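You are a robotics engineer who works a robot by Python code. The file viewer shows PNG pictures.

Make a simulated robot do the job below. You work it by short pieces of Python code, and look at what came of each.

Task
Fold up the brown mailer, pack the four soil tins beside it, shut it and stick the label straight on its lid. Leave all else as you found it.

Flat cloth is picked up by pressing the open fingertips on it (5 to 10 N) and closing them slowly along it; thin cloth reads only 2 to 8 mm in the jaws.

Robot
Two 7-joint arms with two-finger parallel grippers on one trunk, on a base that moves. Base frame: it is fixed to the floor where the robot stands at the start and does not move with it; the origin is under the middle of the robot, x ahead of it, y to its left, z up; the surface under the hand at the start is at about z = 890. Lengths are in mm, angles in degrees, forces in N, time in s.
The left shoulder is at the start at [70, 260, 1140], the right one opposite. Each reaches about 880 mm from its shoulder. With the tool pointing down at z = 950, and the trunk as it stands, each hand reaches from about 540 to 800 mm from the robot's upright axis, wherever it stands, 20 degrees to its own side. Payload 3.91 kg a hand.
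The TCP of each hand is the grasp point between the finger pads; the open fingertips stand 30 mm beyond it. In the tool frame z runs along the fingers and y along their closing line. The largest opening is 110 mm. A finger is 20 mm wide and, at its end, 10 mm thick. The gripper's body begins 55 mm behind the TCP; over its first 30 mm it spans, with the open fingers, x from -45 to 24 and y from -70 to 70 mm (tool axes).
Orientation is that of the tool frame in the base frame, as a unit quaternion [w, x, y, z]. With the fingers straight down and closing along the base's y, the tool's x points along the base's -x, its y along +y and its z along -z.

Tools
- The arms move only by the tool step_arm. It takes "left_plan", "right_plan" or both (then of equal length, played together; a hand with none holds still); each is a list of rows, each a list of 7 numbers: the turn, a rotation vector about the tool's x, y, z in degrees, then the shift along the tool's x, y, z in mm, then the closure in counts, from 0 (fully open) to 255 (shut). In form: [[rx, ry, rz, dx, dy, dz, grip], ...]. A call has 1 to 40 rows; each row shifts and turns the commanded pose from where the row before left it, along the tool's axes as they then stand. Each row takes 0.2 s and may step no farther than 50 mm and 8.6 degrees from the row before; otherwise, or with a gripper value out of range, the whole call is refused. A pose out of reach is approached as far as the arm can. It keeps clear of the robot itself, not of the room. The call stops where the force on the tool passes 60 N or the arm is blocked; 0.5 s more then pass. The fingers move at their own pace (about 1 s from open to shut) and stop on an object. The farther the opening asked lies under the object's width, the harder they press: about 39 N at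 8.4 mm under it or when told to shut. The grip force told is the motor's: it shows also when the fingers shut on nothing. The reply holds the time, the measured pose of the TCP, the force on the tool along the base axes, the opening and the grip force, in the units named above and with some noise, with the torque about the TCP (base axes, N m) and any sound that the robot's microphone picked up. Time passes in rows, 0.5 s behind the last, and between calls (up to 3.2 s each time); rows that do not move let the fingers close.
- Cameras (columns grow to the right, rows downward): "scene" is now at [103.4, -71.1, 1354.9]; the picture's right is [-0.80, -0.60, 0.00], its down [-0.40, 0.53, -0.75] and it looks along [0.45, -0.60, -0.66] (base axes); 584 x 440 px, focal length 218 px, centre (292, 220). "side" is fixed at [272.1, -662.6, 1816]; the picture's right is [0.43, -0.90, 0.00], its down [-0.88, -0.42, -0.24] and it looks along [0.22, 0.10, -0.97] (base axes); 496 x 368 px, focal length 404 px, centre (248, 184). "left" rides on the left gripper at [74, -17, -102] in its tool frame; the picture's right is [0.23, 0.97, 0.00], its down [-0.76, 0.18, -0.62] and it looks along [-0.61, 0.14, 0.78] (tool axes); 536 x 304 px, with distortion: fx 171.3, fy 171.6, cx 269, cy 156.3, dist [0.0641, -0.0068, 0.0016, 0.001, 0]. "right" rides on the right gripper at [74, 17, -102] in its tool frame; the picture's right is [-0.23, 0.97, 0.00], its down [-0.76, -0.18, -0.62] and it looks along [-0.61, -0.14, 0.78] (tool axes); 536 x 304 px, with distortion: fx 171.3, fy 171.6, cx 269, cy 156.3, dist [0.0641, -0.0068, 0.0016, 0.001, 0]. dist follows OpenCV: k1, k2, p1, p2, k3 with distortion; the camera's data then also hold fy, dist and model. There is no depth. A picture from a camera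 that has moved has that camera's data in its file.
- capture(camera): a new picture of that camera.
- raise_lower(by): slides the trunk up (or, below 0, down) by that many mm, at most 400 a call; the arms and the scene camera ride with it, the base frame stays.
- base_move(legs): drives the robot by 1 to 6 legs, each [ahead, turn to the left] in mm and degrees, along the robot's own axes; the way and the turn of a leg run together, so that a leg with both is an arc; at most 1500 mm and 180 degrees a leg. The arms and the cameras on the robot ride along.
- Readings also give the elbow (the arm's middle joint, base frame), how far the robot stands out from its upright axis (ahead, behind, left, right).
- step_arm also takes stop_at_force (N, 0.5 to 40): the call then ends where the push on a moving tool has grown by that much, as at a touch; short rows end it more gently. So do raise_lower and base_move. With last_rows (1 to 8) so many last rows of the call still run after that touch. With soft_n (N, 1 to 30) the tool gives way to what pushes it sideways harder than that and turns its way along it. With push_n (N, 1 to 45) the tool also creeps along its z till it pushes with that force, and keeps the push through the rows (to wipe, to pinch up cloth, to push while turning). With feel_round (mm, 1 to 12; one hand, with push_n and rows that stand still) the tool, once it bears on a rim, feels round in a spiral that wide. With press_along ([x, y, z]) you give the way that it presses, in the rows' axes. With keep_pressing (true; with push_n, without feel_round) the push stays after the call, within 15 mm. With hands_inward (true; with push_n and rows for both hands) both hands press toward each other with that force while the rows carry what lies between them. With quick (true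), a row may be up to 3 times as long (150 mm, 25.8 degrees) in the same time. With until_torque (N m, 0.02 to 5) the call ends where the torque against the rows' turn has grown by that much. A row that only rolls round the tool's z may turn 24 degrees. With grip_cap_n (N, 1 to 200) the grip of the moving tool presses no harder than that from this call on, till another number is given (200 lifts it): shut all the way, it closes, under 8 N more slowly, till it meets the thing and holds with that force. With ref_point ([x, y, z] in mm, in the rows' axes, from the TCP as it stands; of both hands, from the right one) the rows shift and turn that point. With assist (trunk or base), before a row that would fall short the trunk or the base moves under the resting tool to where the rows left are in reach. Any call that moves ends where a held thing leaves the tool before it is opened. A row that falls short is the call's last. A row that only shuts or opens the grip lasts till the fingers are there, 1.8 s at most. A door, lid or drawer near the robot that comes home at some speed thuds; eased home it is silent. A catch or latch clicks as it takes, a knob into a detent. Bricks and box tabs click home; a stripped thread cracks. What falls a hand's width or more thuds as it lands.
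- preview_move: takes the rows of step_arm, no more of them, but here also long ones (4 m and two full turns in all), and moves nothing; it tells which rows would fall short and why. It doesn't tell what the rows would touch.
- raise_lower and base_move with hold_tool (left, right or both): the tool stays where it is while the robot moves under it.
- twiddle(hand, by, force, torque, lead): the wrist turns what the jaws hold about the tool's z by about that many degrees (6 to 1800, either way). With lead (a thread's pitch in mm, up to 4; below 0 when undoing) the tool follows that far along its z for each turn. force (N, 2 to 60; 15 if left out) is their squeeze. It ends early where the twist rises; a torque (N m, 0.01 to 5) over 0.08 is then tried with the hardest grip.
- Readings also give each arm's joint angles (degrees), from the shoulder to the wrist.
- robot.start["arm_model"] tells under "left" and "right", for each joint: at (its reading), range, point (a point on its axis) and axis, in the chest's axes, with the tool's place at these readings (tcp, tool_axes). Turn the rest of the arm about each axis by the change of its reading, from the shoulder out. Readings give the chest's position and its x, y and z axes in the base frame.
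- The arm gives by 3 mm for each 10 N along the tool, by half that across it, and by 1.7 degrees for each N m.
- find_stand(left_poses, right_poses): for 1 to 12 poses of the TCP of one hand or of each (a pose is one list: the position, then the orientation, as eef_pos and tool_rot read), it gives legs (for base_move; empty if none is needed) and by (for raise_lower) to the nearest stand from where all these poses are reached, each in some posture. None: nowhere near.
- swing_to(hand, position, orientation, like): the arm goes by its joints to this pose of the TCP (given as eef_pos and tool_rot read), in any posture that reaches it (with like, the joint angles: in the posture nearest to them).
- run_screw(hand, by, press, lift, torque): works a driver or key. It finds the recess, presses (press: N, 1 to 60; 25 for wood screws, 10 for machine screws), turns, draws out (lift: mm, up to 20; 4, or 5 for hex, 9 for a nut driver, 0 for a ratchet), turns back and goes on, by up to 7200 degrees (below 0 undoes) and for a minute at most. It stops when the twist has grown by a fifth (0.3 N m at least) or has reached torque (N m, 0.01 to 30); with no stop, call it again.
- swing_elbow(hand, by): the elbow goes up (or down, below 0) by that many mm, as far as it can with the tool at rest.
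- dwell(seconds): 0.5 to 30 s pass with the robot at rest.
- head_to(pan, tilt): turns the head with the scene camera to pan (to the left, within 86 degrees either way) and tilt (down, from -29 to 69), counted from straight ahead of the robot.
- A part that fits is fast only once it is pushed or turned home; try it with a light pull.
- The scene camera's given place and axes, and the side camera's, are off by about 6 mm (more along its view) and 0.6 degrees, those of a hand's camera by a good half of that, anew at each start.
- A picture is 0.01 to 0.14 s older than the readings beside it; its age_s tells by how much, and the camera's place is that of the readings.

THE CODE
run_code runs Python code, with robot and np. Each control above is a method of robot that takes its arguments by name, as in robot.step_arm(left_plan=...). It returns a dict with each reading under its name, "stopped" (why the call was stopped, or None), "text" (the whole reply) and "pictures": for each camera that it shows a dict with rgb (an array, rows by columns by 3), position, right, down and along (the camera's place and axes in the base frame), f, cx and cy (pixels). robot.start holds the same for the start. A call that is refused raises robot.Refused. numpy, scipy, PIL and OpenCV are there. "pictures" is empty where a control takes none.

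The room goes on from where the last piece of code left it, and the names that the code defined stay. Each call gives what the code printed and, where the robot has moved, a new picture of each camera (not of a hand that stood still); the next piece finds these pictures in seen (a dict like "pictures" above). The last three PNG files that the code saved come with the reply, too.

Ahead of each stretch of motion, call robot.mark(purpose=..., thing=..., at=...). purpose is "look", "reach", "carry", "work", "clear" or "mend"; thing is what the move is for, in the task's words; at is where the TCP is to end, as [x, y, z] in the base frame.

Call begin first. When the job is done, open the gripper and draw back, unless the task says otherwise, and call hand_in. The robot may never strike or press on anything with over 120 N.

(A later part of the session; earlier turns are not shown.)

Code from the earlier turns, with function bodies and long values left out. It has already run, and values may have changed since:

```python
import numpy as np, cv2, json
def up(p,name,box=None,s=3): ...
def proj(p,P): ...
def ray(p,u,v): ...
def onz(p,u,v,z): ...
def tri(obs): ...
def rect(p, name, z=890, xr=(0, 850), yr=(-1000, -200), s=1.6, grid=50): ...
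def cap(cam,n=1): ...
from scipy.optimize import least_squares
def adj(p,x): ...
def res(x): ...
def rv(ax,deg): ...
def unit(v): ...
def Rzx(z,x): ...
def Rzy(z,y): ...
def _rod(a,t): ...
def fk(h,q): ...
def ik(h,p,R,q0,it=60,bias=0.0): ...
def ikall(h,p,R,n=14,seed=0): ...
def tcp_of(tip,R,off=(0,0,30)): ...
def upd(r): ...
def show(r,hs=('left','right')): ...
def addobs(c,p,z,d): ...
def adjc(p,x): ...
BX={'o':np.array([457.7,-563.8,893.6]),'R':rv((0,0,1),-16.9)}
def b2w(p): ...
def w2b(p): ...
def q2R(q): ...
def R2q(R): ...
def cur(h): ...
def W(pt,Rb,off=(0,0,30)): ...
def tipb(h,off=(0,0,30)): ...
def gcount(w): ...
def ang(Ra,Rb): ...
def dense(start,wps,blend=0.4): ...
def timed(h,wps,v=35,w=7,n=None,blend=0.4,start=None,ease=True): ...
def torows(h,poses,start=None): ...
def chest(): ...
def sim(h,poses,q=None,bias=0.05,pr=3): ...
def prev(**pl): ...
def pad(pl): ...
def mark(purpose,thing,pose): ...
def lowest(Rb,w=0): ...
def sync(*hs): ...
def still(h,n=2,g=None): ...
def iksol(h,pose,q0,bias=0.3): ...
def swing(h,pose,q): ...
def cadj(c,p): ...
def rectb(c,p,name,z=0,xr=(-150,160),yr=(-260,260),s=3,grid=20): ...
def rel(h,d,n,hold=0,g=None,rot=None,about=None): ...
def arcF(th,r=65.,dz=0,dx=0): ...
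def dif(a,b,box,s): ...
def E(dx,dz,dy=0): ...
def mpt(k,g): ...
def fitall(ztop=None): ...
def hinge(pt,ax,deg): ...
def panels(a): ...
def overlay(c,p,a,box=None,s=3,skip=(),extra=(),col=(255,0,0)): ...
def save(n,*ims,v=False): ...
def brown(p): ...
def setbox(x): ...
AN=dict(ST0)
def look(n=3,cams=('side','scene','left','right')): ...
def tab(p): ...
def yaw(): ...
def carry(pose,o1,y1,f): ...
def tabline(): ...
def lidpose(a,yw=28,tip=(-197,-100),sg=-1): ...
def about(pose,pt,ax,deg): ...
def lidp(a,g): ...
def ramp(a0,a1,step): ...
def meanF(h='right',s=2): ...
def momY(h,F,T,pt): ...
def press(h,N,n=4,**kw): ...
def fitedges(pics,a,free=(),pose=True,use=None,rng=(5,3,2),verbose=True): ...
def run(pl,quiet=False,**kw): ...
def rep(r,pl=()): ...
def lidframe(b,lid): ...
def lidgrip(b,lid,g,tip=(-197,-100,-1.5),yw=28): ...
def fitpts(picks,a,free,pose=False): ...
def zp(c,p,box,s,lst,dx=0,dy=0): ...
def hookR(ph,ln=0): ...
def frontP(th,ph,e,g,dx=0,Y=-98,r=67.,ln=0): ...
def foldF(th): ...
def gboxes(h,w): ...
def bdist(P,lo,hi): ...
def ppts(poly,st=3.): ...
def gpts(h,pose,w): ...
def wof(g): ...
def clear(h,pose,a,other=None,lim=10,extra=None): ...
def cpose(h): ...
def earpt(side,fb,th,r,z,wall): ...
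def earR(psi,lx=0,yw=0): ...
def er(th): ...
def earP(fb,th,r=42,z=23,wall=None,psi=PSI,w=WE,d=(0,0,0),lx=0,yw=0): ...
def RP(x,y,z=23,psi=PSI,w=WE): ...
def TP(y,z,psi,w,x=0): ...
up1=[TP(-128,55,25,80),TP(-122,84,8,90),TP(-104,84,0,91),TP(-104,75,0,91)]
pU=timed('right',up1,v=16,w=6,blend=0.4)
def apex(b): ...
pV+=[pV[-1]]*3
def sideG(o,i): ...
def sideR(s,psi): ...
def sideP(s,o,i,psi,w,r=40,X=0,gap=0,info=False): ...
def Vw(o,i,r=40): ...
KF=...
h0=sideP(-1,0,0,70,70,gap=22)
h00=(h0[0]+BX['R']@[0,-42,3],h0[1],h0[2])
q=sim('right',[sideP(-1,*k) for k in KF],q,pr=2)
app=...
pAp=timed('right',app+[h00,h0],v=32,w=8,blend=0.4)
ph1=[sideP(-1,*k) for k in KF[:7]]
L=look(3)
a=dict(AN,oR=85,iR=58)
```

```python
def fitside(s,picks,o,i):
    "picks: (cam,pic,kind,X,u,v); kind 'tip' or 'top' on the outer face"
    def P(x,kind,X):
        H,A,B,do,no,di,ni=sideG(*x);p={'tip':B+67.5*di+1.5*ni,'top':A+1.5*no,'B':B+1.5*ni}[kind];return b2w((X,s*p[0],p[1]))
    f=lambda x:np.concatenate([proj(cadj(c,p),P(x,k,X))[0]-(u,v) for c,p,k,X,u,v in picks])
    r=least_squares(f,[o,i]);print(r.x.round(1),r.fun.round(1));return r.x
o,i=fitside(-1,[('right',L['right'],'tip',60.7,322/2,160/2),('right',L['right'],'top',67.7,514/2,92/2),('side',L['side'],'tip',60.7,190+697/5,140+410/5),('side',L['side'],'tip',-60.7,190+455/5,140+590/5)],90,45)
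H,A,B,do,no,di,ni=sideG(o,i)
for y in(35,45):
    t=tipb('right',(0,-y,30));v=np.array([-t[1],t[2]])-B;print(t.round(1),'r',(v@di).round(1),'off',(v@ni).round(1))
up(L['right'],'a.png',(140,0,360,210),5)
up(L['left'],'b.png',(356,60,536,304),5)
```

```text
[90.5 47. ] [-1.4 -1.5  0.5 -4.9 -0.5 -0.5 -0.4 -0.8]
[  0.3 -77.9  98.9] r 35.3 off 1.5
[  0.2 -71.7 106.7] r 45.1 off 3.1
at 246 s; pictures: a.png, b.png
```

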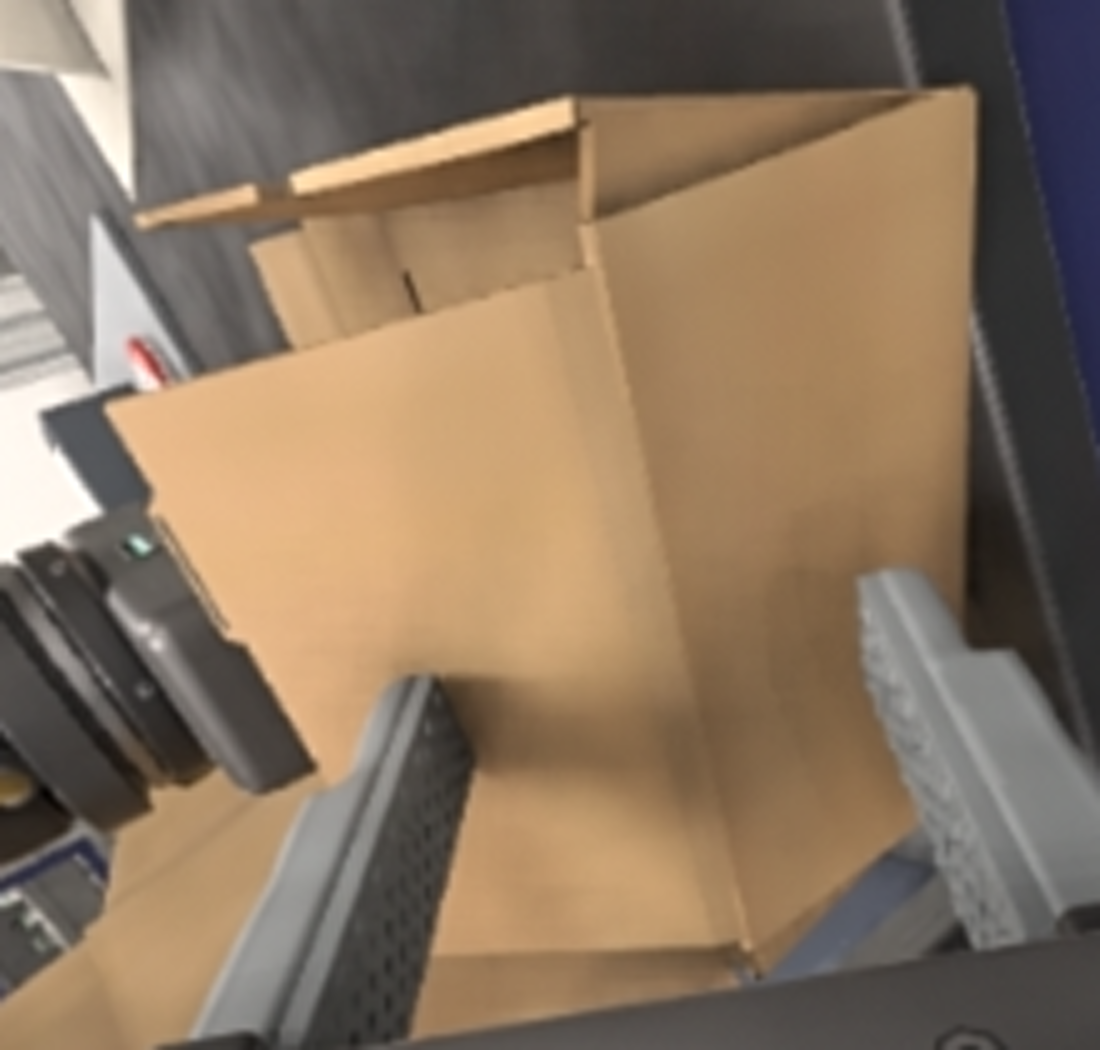

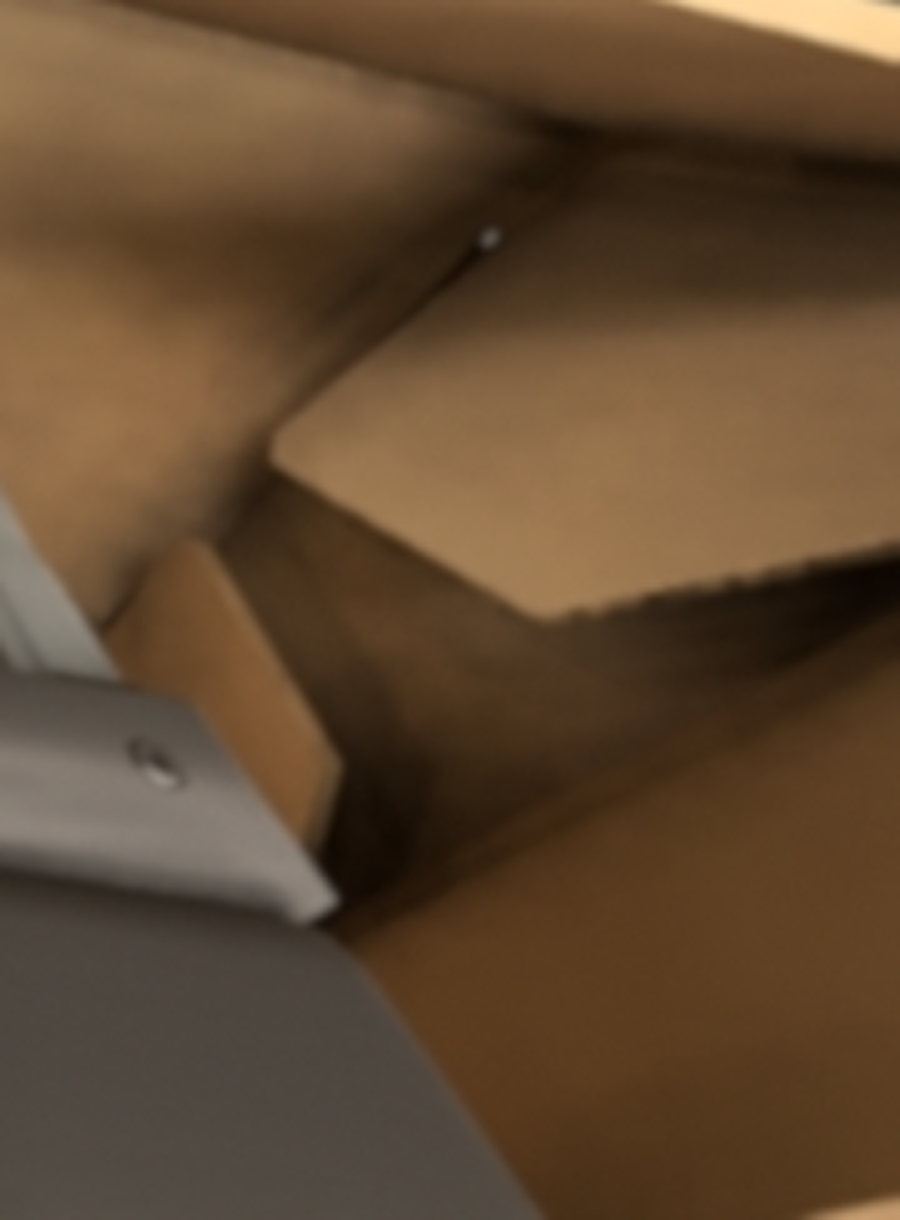

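```python
KF2=[(89,64,51,70),(87,82,46,67),(87,98,40,61),(88,115,32,51),(90,135,22,38),(90,152,14,27),(90,165,7.5,19)]
for o,i,ps,w in KF2:
    k,pt,c,ro=sideP(-1,o,i,ps,w,37,info=True);print((o,i,ps,w),'Vw %.0f'%Vw(o,i,37),k,pt,'outer gap %.1f r_o %.0f'%(c,ro))
ph2=timed('right',[sideP(-1,*k,r=37) for k in KF2],v=6,w=3,blend=0.45);print(len(ph2))
pr=prev(right=ph2)
if 'every row' in pr['text']:
    mark('work','right side wall of the brown mailer',ph2[-1])
    r=run({'right':ph2+[ph2[-1]]*2},stop_at_force=14)
    L=look(3)
    up(L['right'],'a.png',(120,0,420,230),4)
    up(L['left'],'b.png',(356,60,536,304),5)
```

```text
(89, 64, 51, 70) Vw 70 0 [  0. -72.  92.] outer gap 7.7 r_o 31
(87, 82, 46, 67) Vw 64 0 [  0. -70.  82.] outer gap 7.1 r_o 35
(87, 98, 40, 61) Vw 57 0 [  0. -68.  71.] outer gap 5.8 r_o 36
(88, 115, 32, 51) Vw 48 0 [  0. -69.  59.] outer gap 3.4 r_o 37
(90, 135, 22, 38) Vw 37 0 [  0. -73.  46.] outer gap 1.0 r_o 37
(90, 152, 14, 27) Vw 27 0 [  0. -81.  38.] outer gap 0.2 r_o 37
(90, 165, 7.5, 19) Vw 19 0 [  0. -89.  34.] outer gap 0.4 r_o 37
18
every row is in reach
t=250.3 stop=None []
  left tip [-5.1 37.1  0.4] F [ 1.   2.5 15.2] T [-0.03 -0.03 -0.08] w 99.4 g 0.0 q [  93   -5 -116   86  -64    4    3] elb [-34. 248. 396.] 
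  right tip [  1.  -98.6  35.4] F [-1.3 -4.   6.8] T [-0.14 -0.08 -0.02] w 23.2 g 11.8 q [ 101   22 -123  107  -53    2   -8] elb [ -66. -326.  447.]  err [0.6 0.3 2.8] 1.2deg
at 251 s; pictures: scene, right, side, a.png, b.png
```

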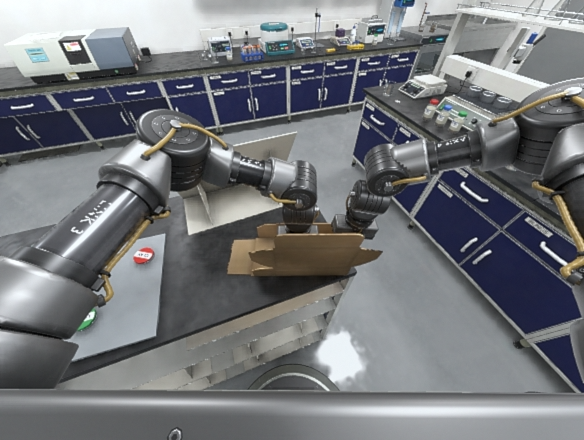

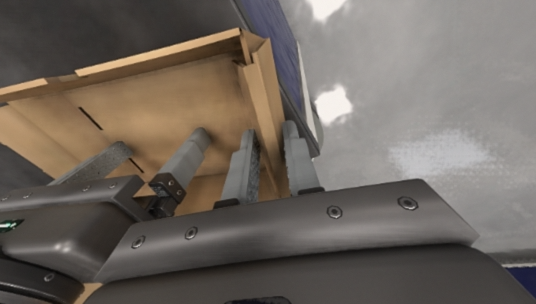

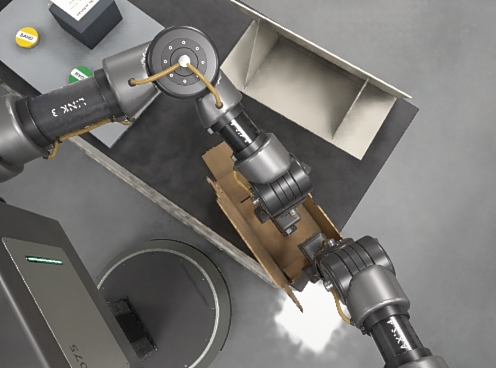

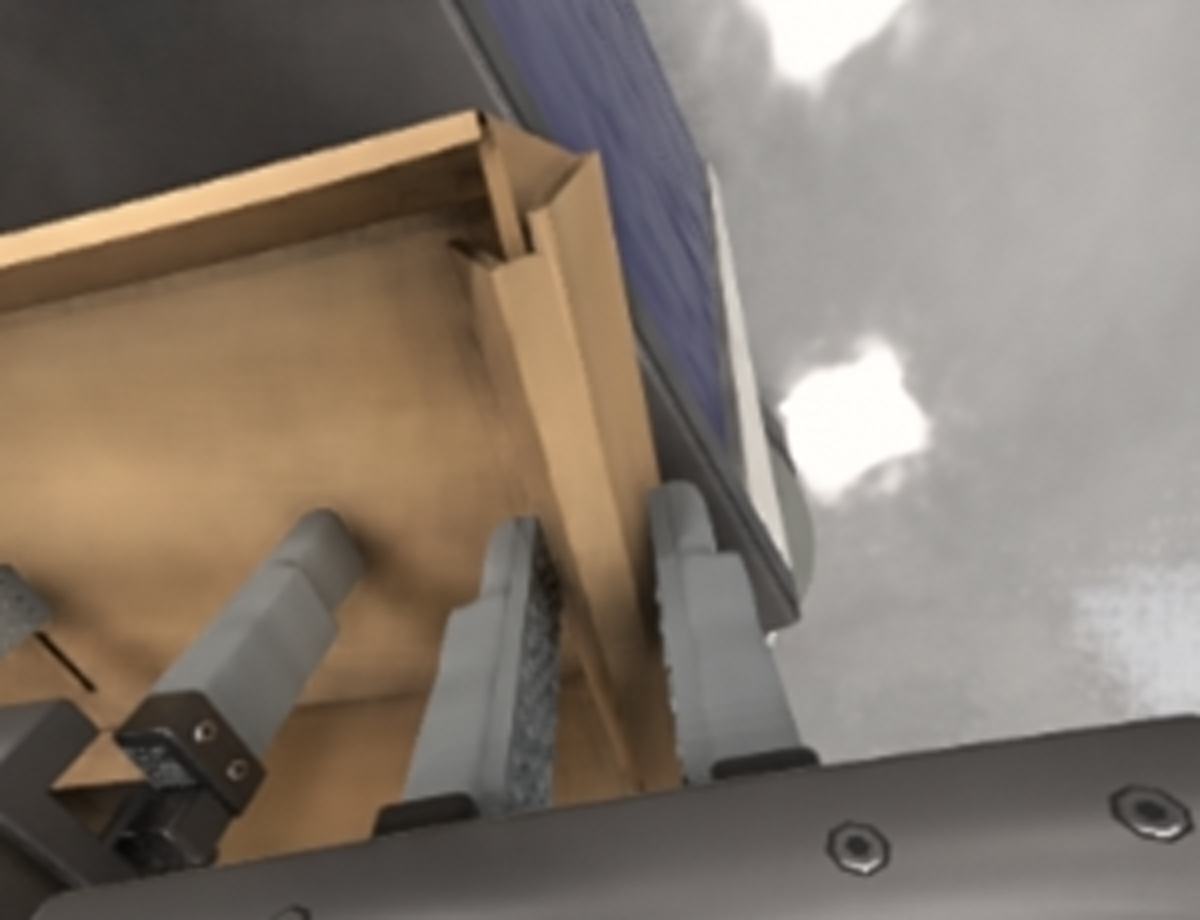

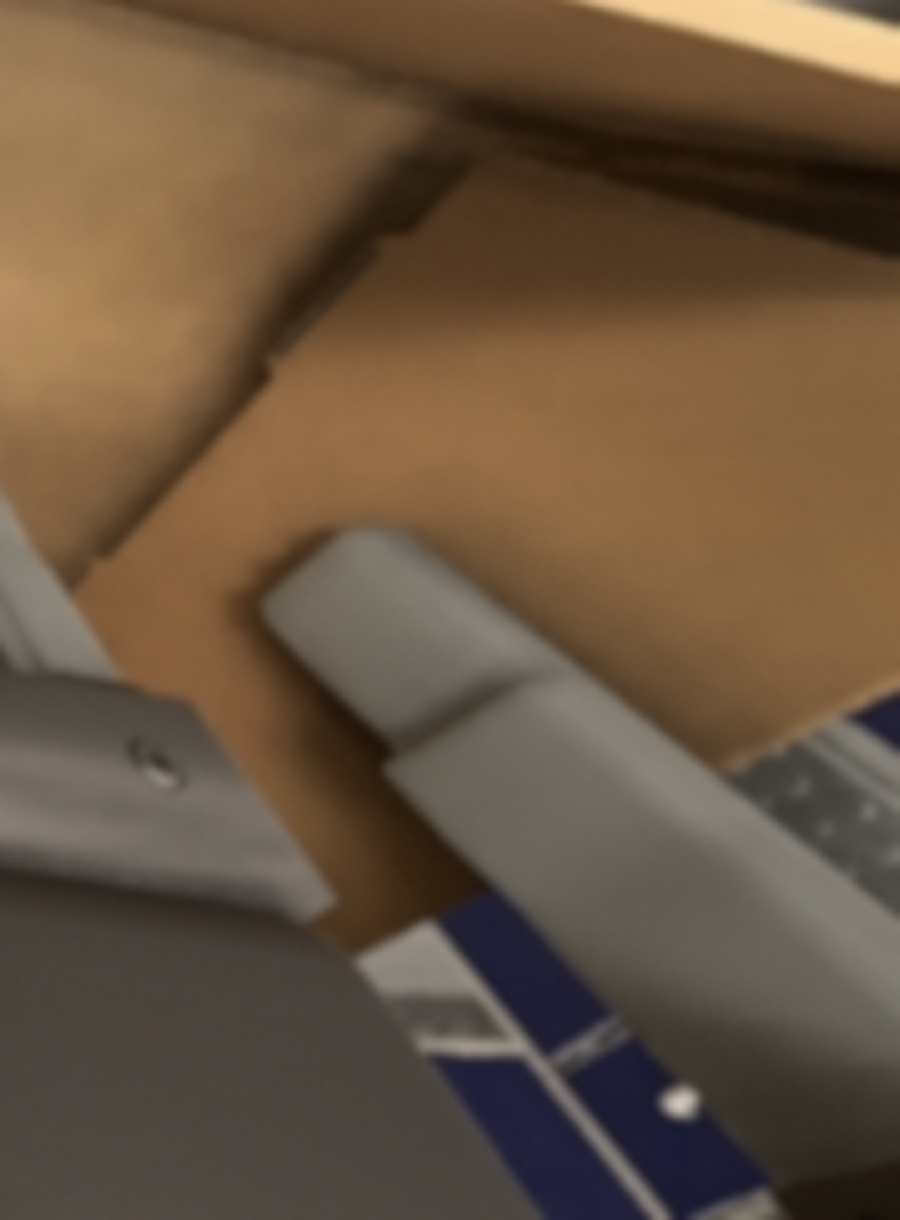

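```python
def onX(c,p,u,v,X):
    o,d=ray(cadj(c,p),u,v);o=w2b(o);d=BX['R'].T@d;return (o+d*(X-o[0])/d[0]).round(1)
def onZ(c,p,u,v,Z):
    o,d=ray(cadj(c,p),u,v);o=w2b(o);d=BX['R'].T@d;return (o+d*(Z-o[2])/d[2]).round(1)
for n,(u,v) in {'corner':(480,160),'tab a':(380,243),'tab b':(268,365),'tab a root':(408,236),'tab b root':(276,376),'tab c':(92,560)}.items():
    print(n,[onZ('left',L['left'],356+u/5,60+v/5,z) for z in(0,3,6)])
for n,(u,v),X in[('tip',(452,243),60.7),('B',(493,268),64),('A',(530,213),67.7),('hinge',(598,153),67.7),('fw top',(480,112),79)]:
    print(n,onX('right',L['right'],120+u/4,v/4,X))
L2=look(6,('left','right'))
up(L2['left'],'b.png',(366,80,476,190),9)
up(L2['right'],'a.png',(210,15,310,115),10)
```

```text
corner [array([ 56.3, -90.5,   0. ]), array([ 56.6, -87.4,   3. ]), array([ 56.9, -84.2,   6. ])]
tab a [array([ 42. , -87.1,   0. ]), array([ 42.6, -84. ,   3. ]), array([ 43.2, -80.9,   6. ])]
tab b [array([ 18.1, -86.8,   0. ]), array([ 19.3, -83.7,   3. ]), array([ 20.4, -80.6,   6. ])]
tab a root [array([ 43.9, -90.4,   0. ]), array([ 44.5, -87.2,   3. ]), array([ 45., -84.,   6.])]
tab b root [array([ 16.4, -89.9,   0. ]), array([ 17.6, -86.7,   3. ]), array([ 18.7, -83.6,   6. ])]
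tab c [array([-33. , -86.2,   0. ]), array([-30.8, -83.1,   3. ]), array([-28.6, -80. ,   6. ])]
tip [ 60.7 -87.9  36.1]
B [  64.  -109.4   91.5]
A [  67.7 -115.    96.1]
hinge [  67.7 -115.9   53.9]
fw top [  79.     4.1 -369.1]
at 251 s; pictures: b.png, a.png
```

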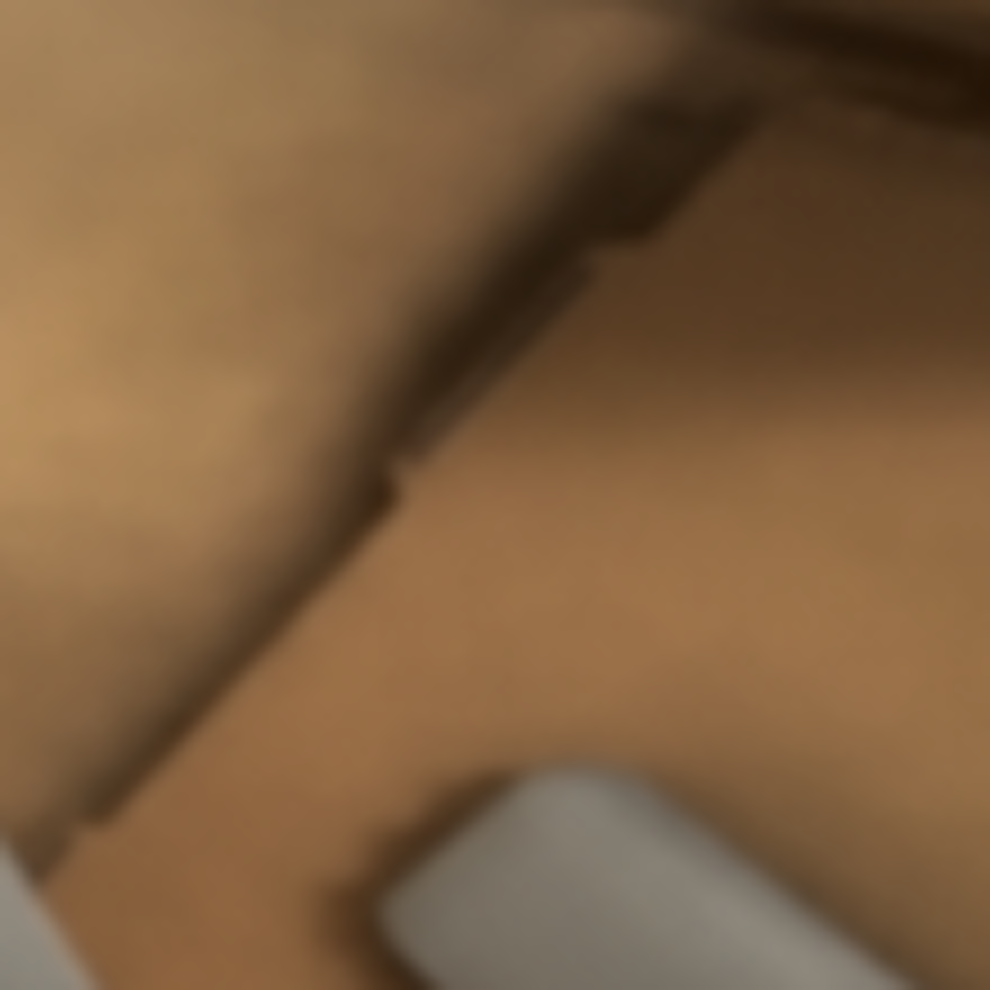

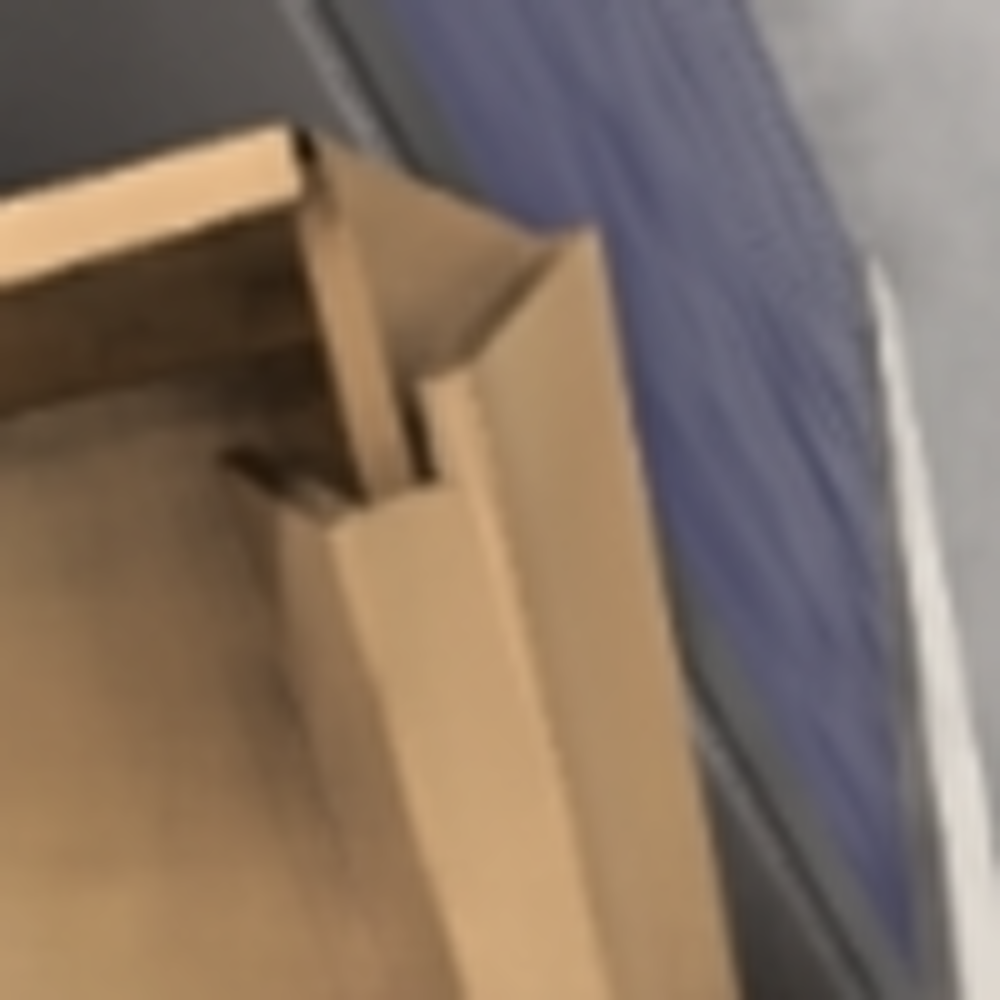

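```python
def SP(s,u,z,psi,w,X=0): return W((X,s*u,z),sideR(s,psi))+(gcount(w),)
sq=[SP(-1,u,z,ps,w) for u,z,ps,w in[(99.6,33.6,7,16),(100.5,34.4,6,13),(101.4,34.6,5,10),(102.3,34.6,4,6),(103,34.4,3,2),(103.4,34.2,2.5,0)]]
sq+=[sq[-1]]*4
pr=prev(right=sq)
if 'every row' in pr['text']:
    mark('work','right side wall of the brown mailer',sq[-1])
    r=run({'right':sq},stop_at_force=16,grip_cap_n=28)
    print(r['text'])
    L=look(4)
    up(L['left'],'b.png',(366,80,526,240),6)
    up(L['right'],'a.png',(190,10,330,150),7)
```

```text
every row is in reach
t=253.5 stop=None []
  left tip [-5.1 37.1  0.3] F [-0.8  1.7 16.4] T [-0.    0.01  0.01] w 99.4 g 0.0 q [  93   -5 -116   86  -64    4    3] elb [-34. 248. 396.] 
  right tip [   2.4 -105.8   33.7] F [-0.  -3.8 -0.2] T [-0.4  -0.19 -0.22] w 9.1 g 18.7 q [ 102   18 -124  106  -57    2   -6] elb [ -59. -304.  454.]  err [ 1.9 -1.6 -0.5] 1.8deg
t: 253.5
left_eef_pos: [439.1, -647.2, 922.4]
left_tool_rot: [-0.001, 0.969, -0.248, 0.0]
left_ft_force: [0.1, 1.9, 16.4]
left_mean force: [0.34, 2.33, 16.5]
left_still pressing with: 17
left_wrist_torque: [0.0, 0.01, 0.01]
left_gripper_width: 99.4
left_gripper_force: 0.0
left_joint angles: [92.8, -5.1, -116.3, 86.3, -63.6, 4.5, 3.0]
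left_elbow: [514.2, -447.8, 1287.9]
right_eef_pos: [376.8, -776.5, 955.8]
right_tool_rot: [-0.006, 0.968, -0.249, 0.01]
right_ft_force: [-1.8, -3.3, -0.2]
right_mean force: [-1.59, -2.73, 0.77]
right_wrist_torque: [-0.44, 0.02, -0.22]
right_gripper_width: 9.1
right_gripper_force: 18.7
right_joint angles: [101.7, 18.1, -123.8, 106.2, -57.0, 2.1, -5.6]
right_elbow: [229.3, -921.2, 1346.0]
right joints allow a turn about the tool's z of: [180.0, -170.0]
trunk travel left (down, up): [-798.0, 142.0]
robot x, y, heading: [26.7, -395.8, -30.0]
stands out: [590.0, 284.0, 323.0, 426.0]
chest position: [26.0, -397.4, 1286.1]
chest axes: [[0.8667, -0.4989, 0.0014], [0.4989, 0.8667, 0.0002], [-0.0013, 0.0005, 1.0]]
head pan, tilt: [0.0, 49.9]
stops so far: 1, the hardest at 116 N
at 253 s; pictures: scene, right, side, b.png, a.png
```

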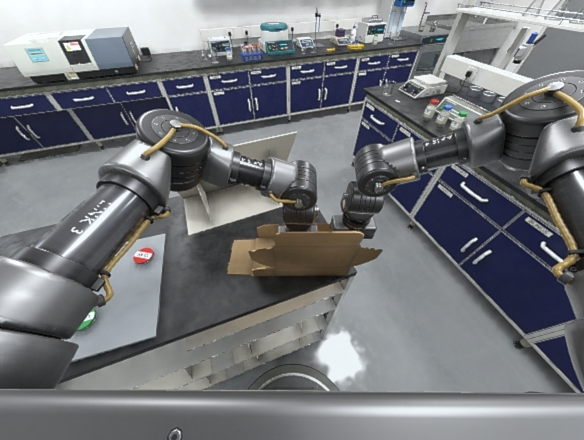

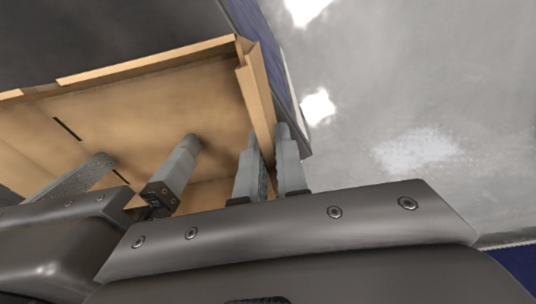

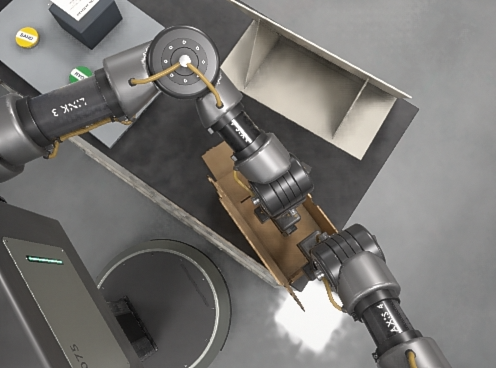

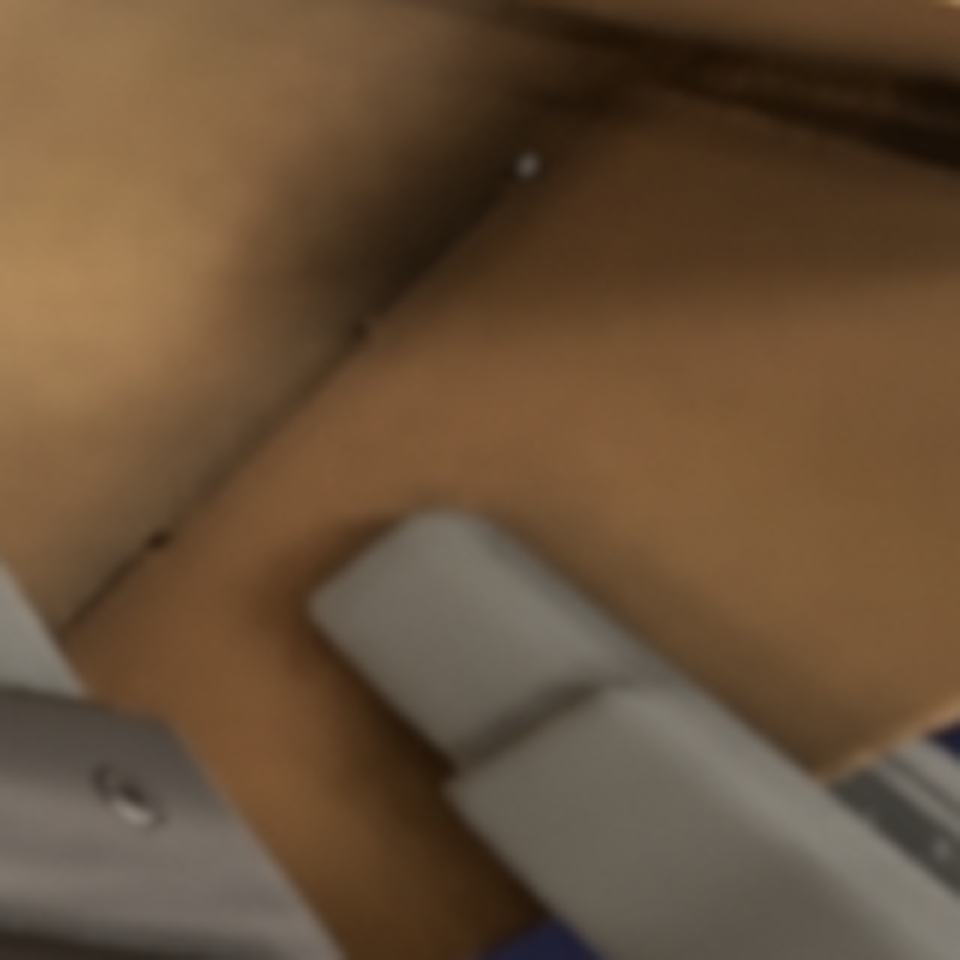

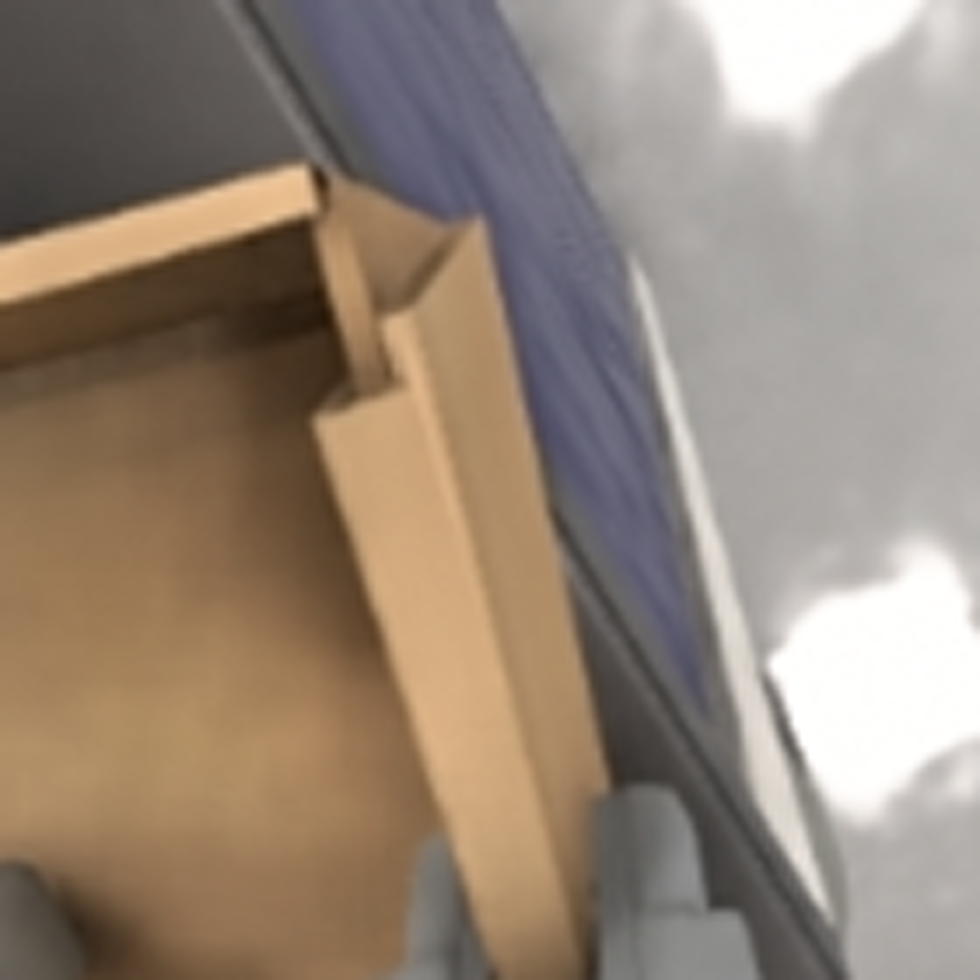

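```python
dn=[SP(-1,105,33.5,1.2,0,X=1),SP(-1,105.6,32,0.5,0,X=1.5)]+[SP(-1,105.6,z,0.5,0,X=1.5) for z in(30.5,29,27.5,26,24.5)]
dn+=[dn[-1]]*3
pr=prev(right=dn)
if 'every row' in pr['text']:
    mark('work','right side wall of the brown mailer',dn[-1])
    r=run({'right':dn},stop_at_force=26)
    L=look(4)
    up(L['left'],'b.png',(366,80,526,240),6)
    up(L['right'],'a.png',(190,10,330,150),7)
```

```text
every row is in reach
t=255.6 stop=None []
  left tip [-5.1 37.1  0.3] F [ 2.7  2.  17.1] T [ 0.06 -0.03 -0.08] w 99.4 g 0.0 q [  93   -5 -116   86  -64    4    3] elb [-35. 249. 401.] 
  right tip [   2.3 -106.2   33.5] F [-2.7 -4.7 22.2] T [-0.1   0.17 -0.2 ] w 8.4 g 20.2 q [ 102   17 -124  105  -58    2   -6] elb [ -59. -296.  451.]  err [ 0.4 -0.2  9. ] 1.2deg
at 256 s; pictures: scene, side, b.png, a.png
```

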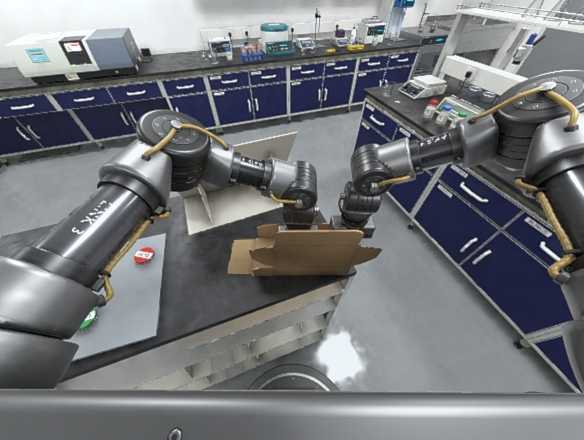

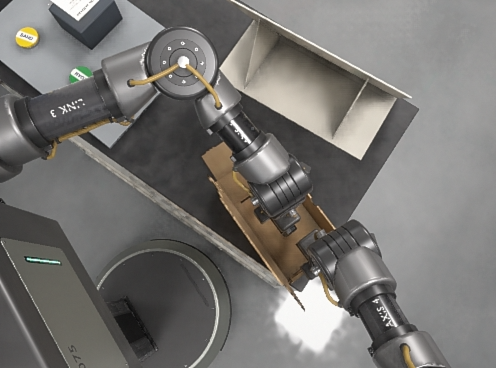

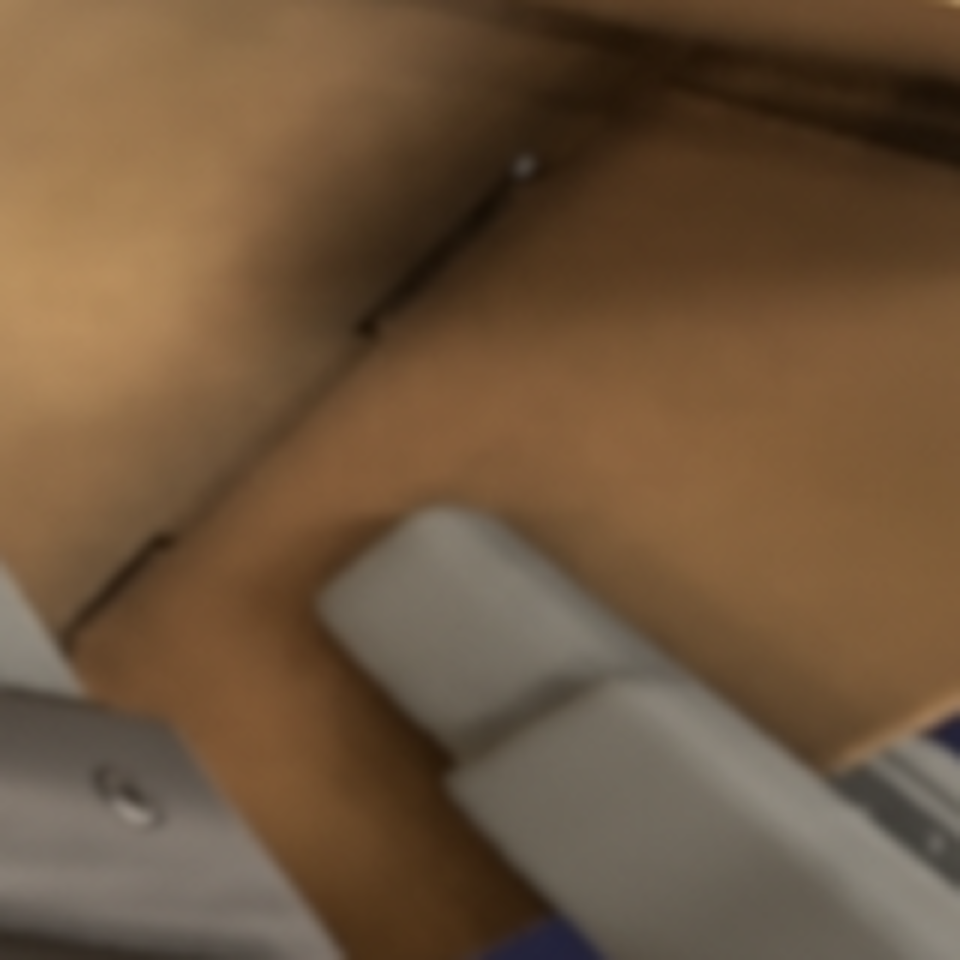

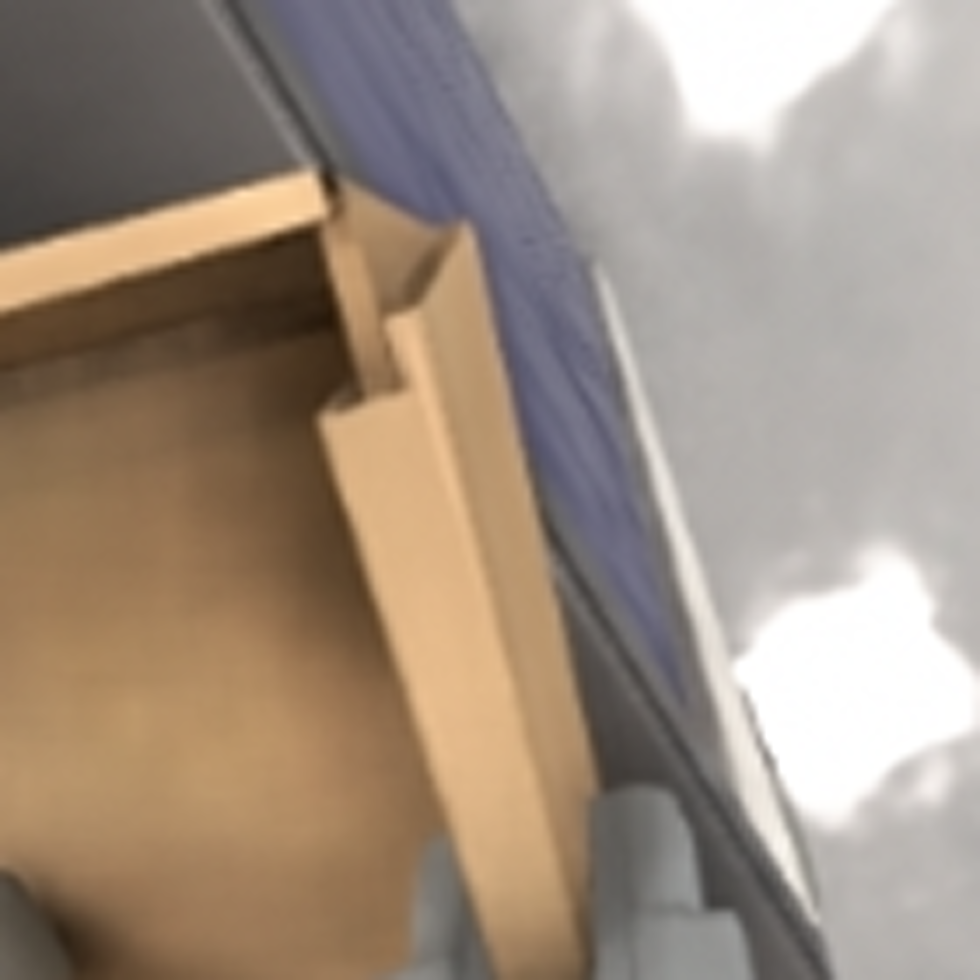

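```python
print(r['text'][-400:])
L2=look(12,('left','right'))
im=L2['left']['rgb'][80:200,366:486].astype(float);im=np.clip((im/160)**0.7*255,0,255).astype(np.uint8)
up(im,'b.png',None,9)
def rectp(c,p,o,e1,e2,r1,r2,s=10):
    "rectify onto plane (box frame) o+a*e1+b*e2; columns a, rows b"
    A,B=np.meshgrid(np.arange(r1[0],r1[1],1/s),np.arange(r2[0],r2[1],1/s));P=np.array(o)+A[...,None]*np.array(e1)+B[...,None]*np.array(e2)
    uv=proj(cadj(c,p),BX['o']+P.reshape(-1,3)@BX['R'].T).reshape(A.shape+(2,)).astype(np.float32)
    return cv2.remap(p['rgb'],uv[...,0]-.5,uv[...,1]-.5,cv2.INTER_CUBIC)
im=rectp('left',L2['left'],(0,0,0),(1,0,0),(0,1,0),(-45,72),(-115,-90),9);im=np.clip((im/160.)**0.7*255,0,255).astype(np.uint8)
for y in range(-115,-90,5):cv2.line(im,(0,(y+115)*9),(15,(y+115)*9),(255,0,0),1);cv2.putText(im,str(y),(18,(y+115)*9+5),0,0.4,(255,255,255))
save('a.png',im)
```

```text
13.8, 1343.3]
right joints allow a turn about the tool's z of: [180.0, -170.0]
trunk travel left (down, up): [-798.0, 142.0]
robot x, y, heading: [26.7, -395.8, -30.0]
stands out: [590.0, 284.0, 323.0, 419.0]
chest position: [24.5, -395.5, 1285.3]
chest axes: [[0.8667, -0.4989, 0.0032], [0.4989, 0.8667, 0.0], [-0.0027, 0.0016, 1.0]]
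head pan, tilt: [0.0, 49.9]
stops so far: 1, the hardest at 116 N
at 256 s; pictures: b.png, a.png
```

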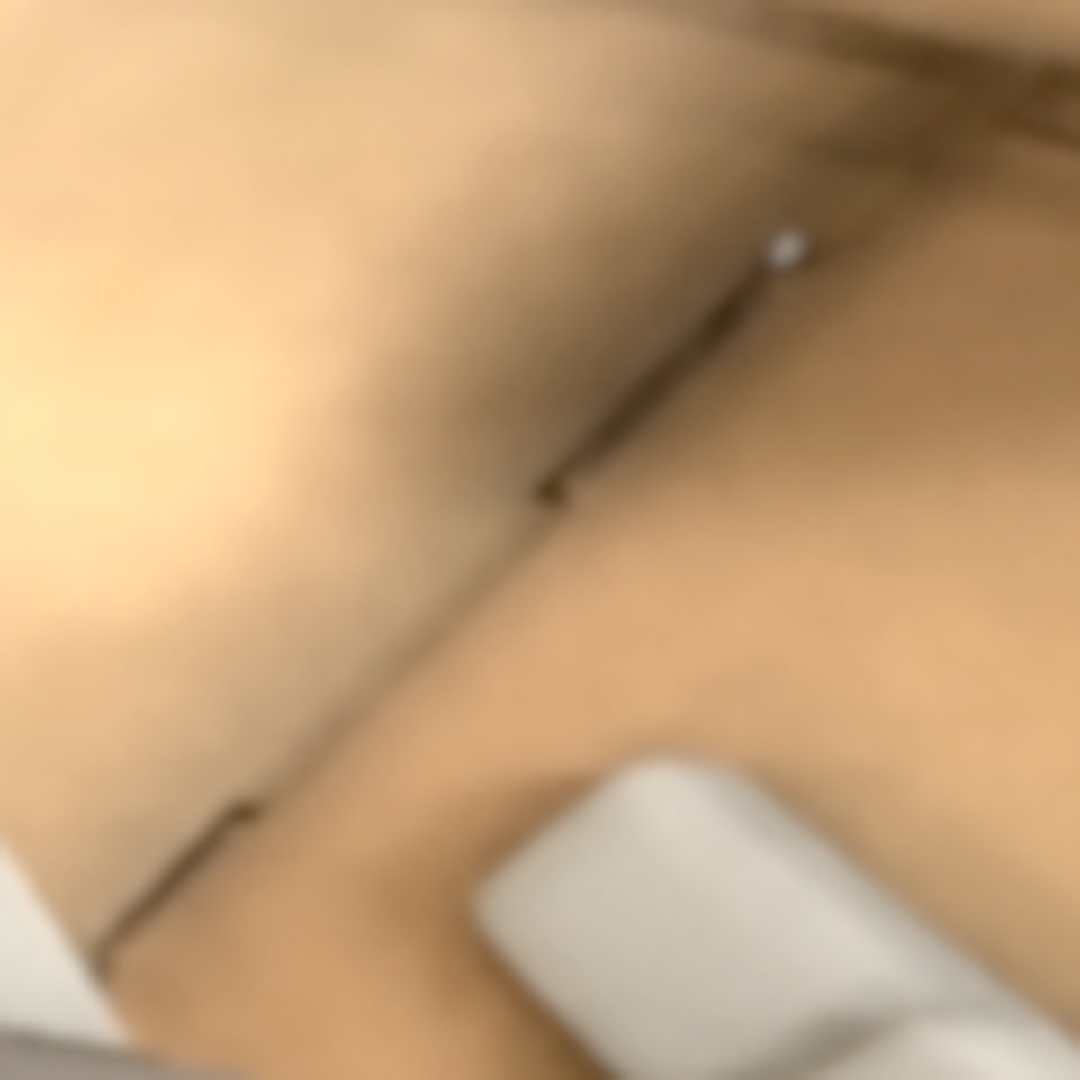

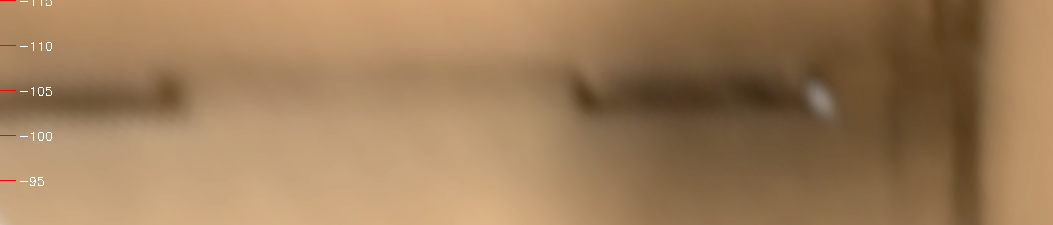

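```python
def slotview(name,p,s=-1,c='left',xr=(-50,72)):
    im=rectp(c,p,(0,0,0),(1,0,0),(0,-s,0),xr,(-115,-90),9);im=np.clip((im/160.)**0.7*255,0,255).astype(np.uint8)
    for y in range(-115,-90,5):cv2.line(im,(0,(y+115)*9),(15,(y+115)*9),(255,0,0),1);cv2.putText(im,str(y),(18,(y+115)*9+5),0,0.4,(255,255,255))
    return im
SV=[slotview('',L2['left'])]
ez=[SP(-1,105.8,z,0.5,w,X=1.8) for z,w in[(24.5,5),(24.5,8.5),(24,8.5),(23.5,8.5),(23,8.5),(22.5,8.5),(22,8.5),(22,8.5),(22,8.5)]]
r=run({'right':ez})
L2=look(10,('left','right'));SV.append(slotview('',L2['left']));save('a.png',*SV,v=True)
up(L2['right'],'b.png',(190,10,330,150),7)
```

```text
t=259.0 stop=None []
  left tip [-5.1 37.   0.3] F [-0.2  2.1 17.7] T [ 0.05 -0.05 -0.04] w 99.4 g 0.1 q [  93   -5 -116   86  -64    4    3] elb [-36. 249. 397.] 
  right tip [   3.1 -106.8   23.7] F [-1.  -1.2  5.2] T [-0.03  0.02 -0.03] w 8.8 g 4.4 q [ 100   17 -124  105  -58    2   -6] elb [ -60. -300.  441.]  err [ 0.9 -0.6  1.7] 1.1deg
at 259 s; pictures: scene, right, side, a.png, b.png
```

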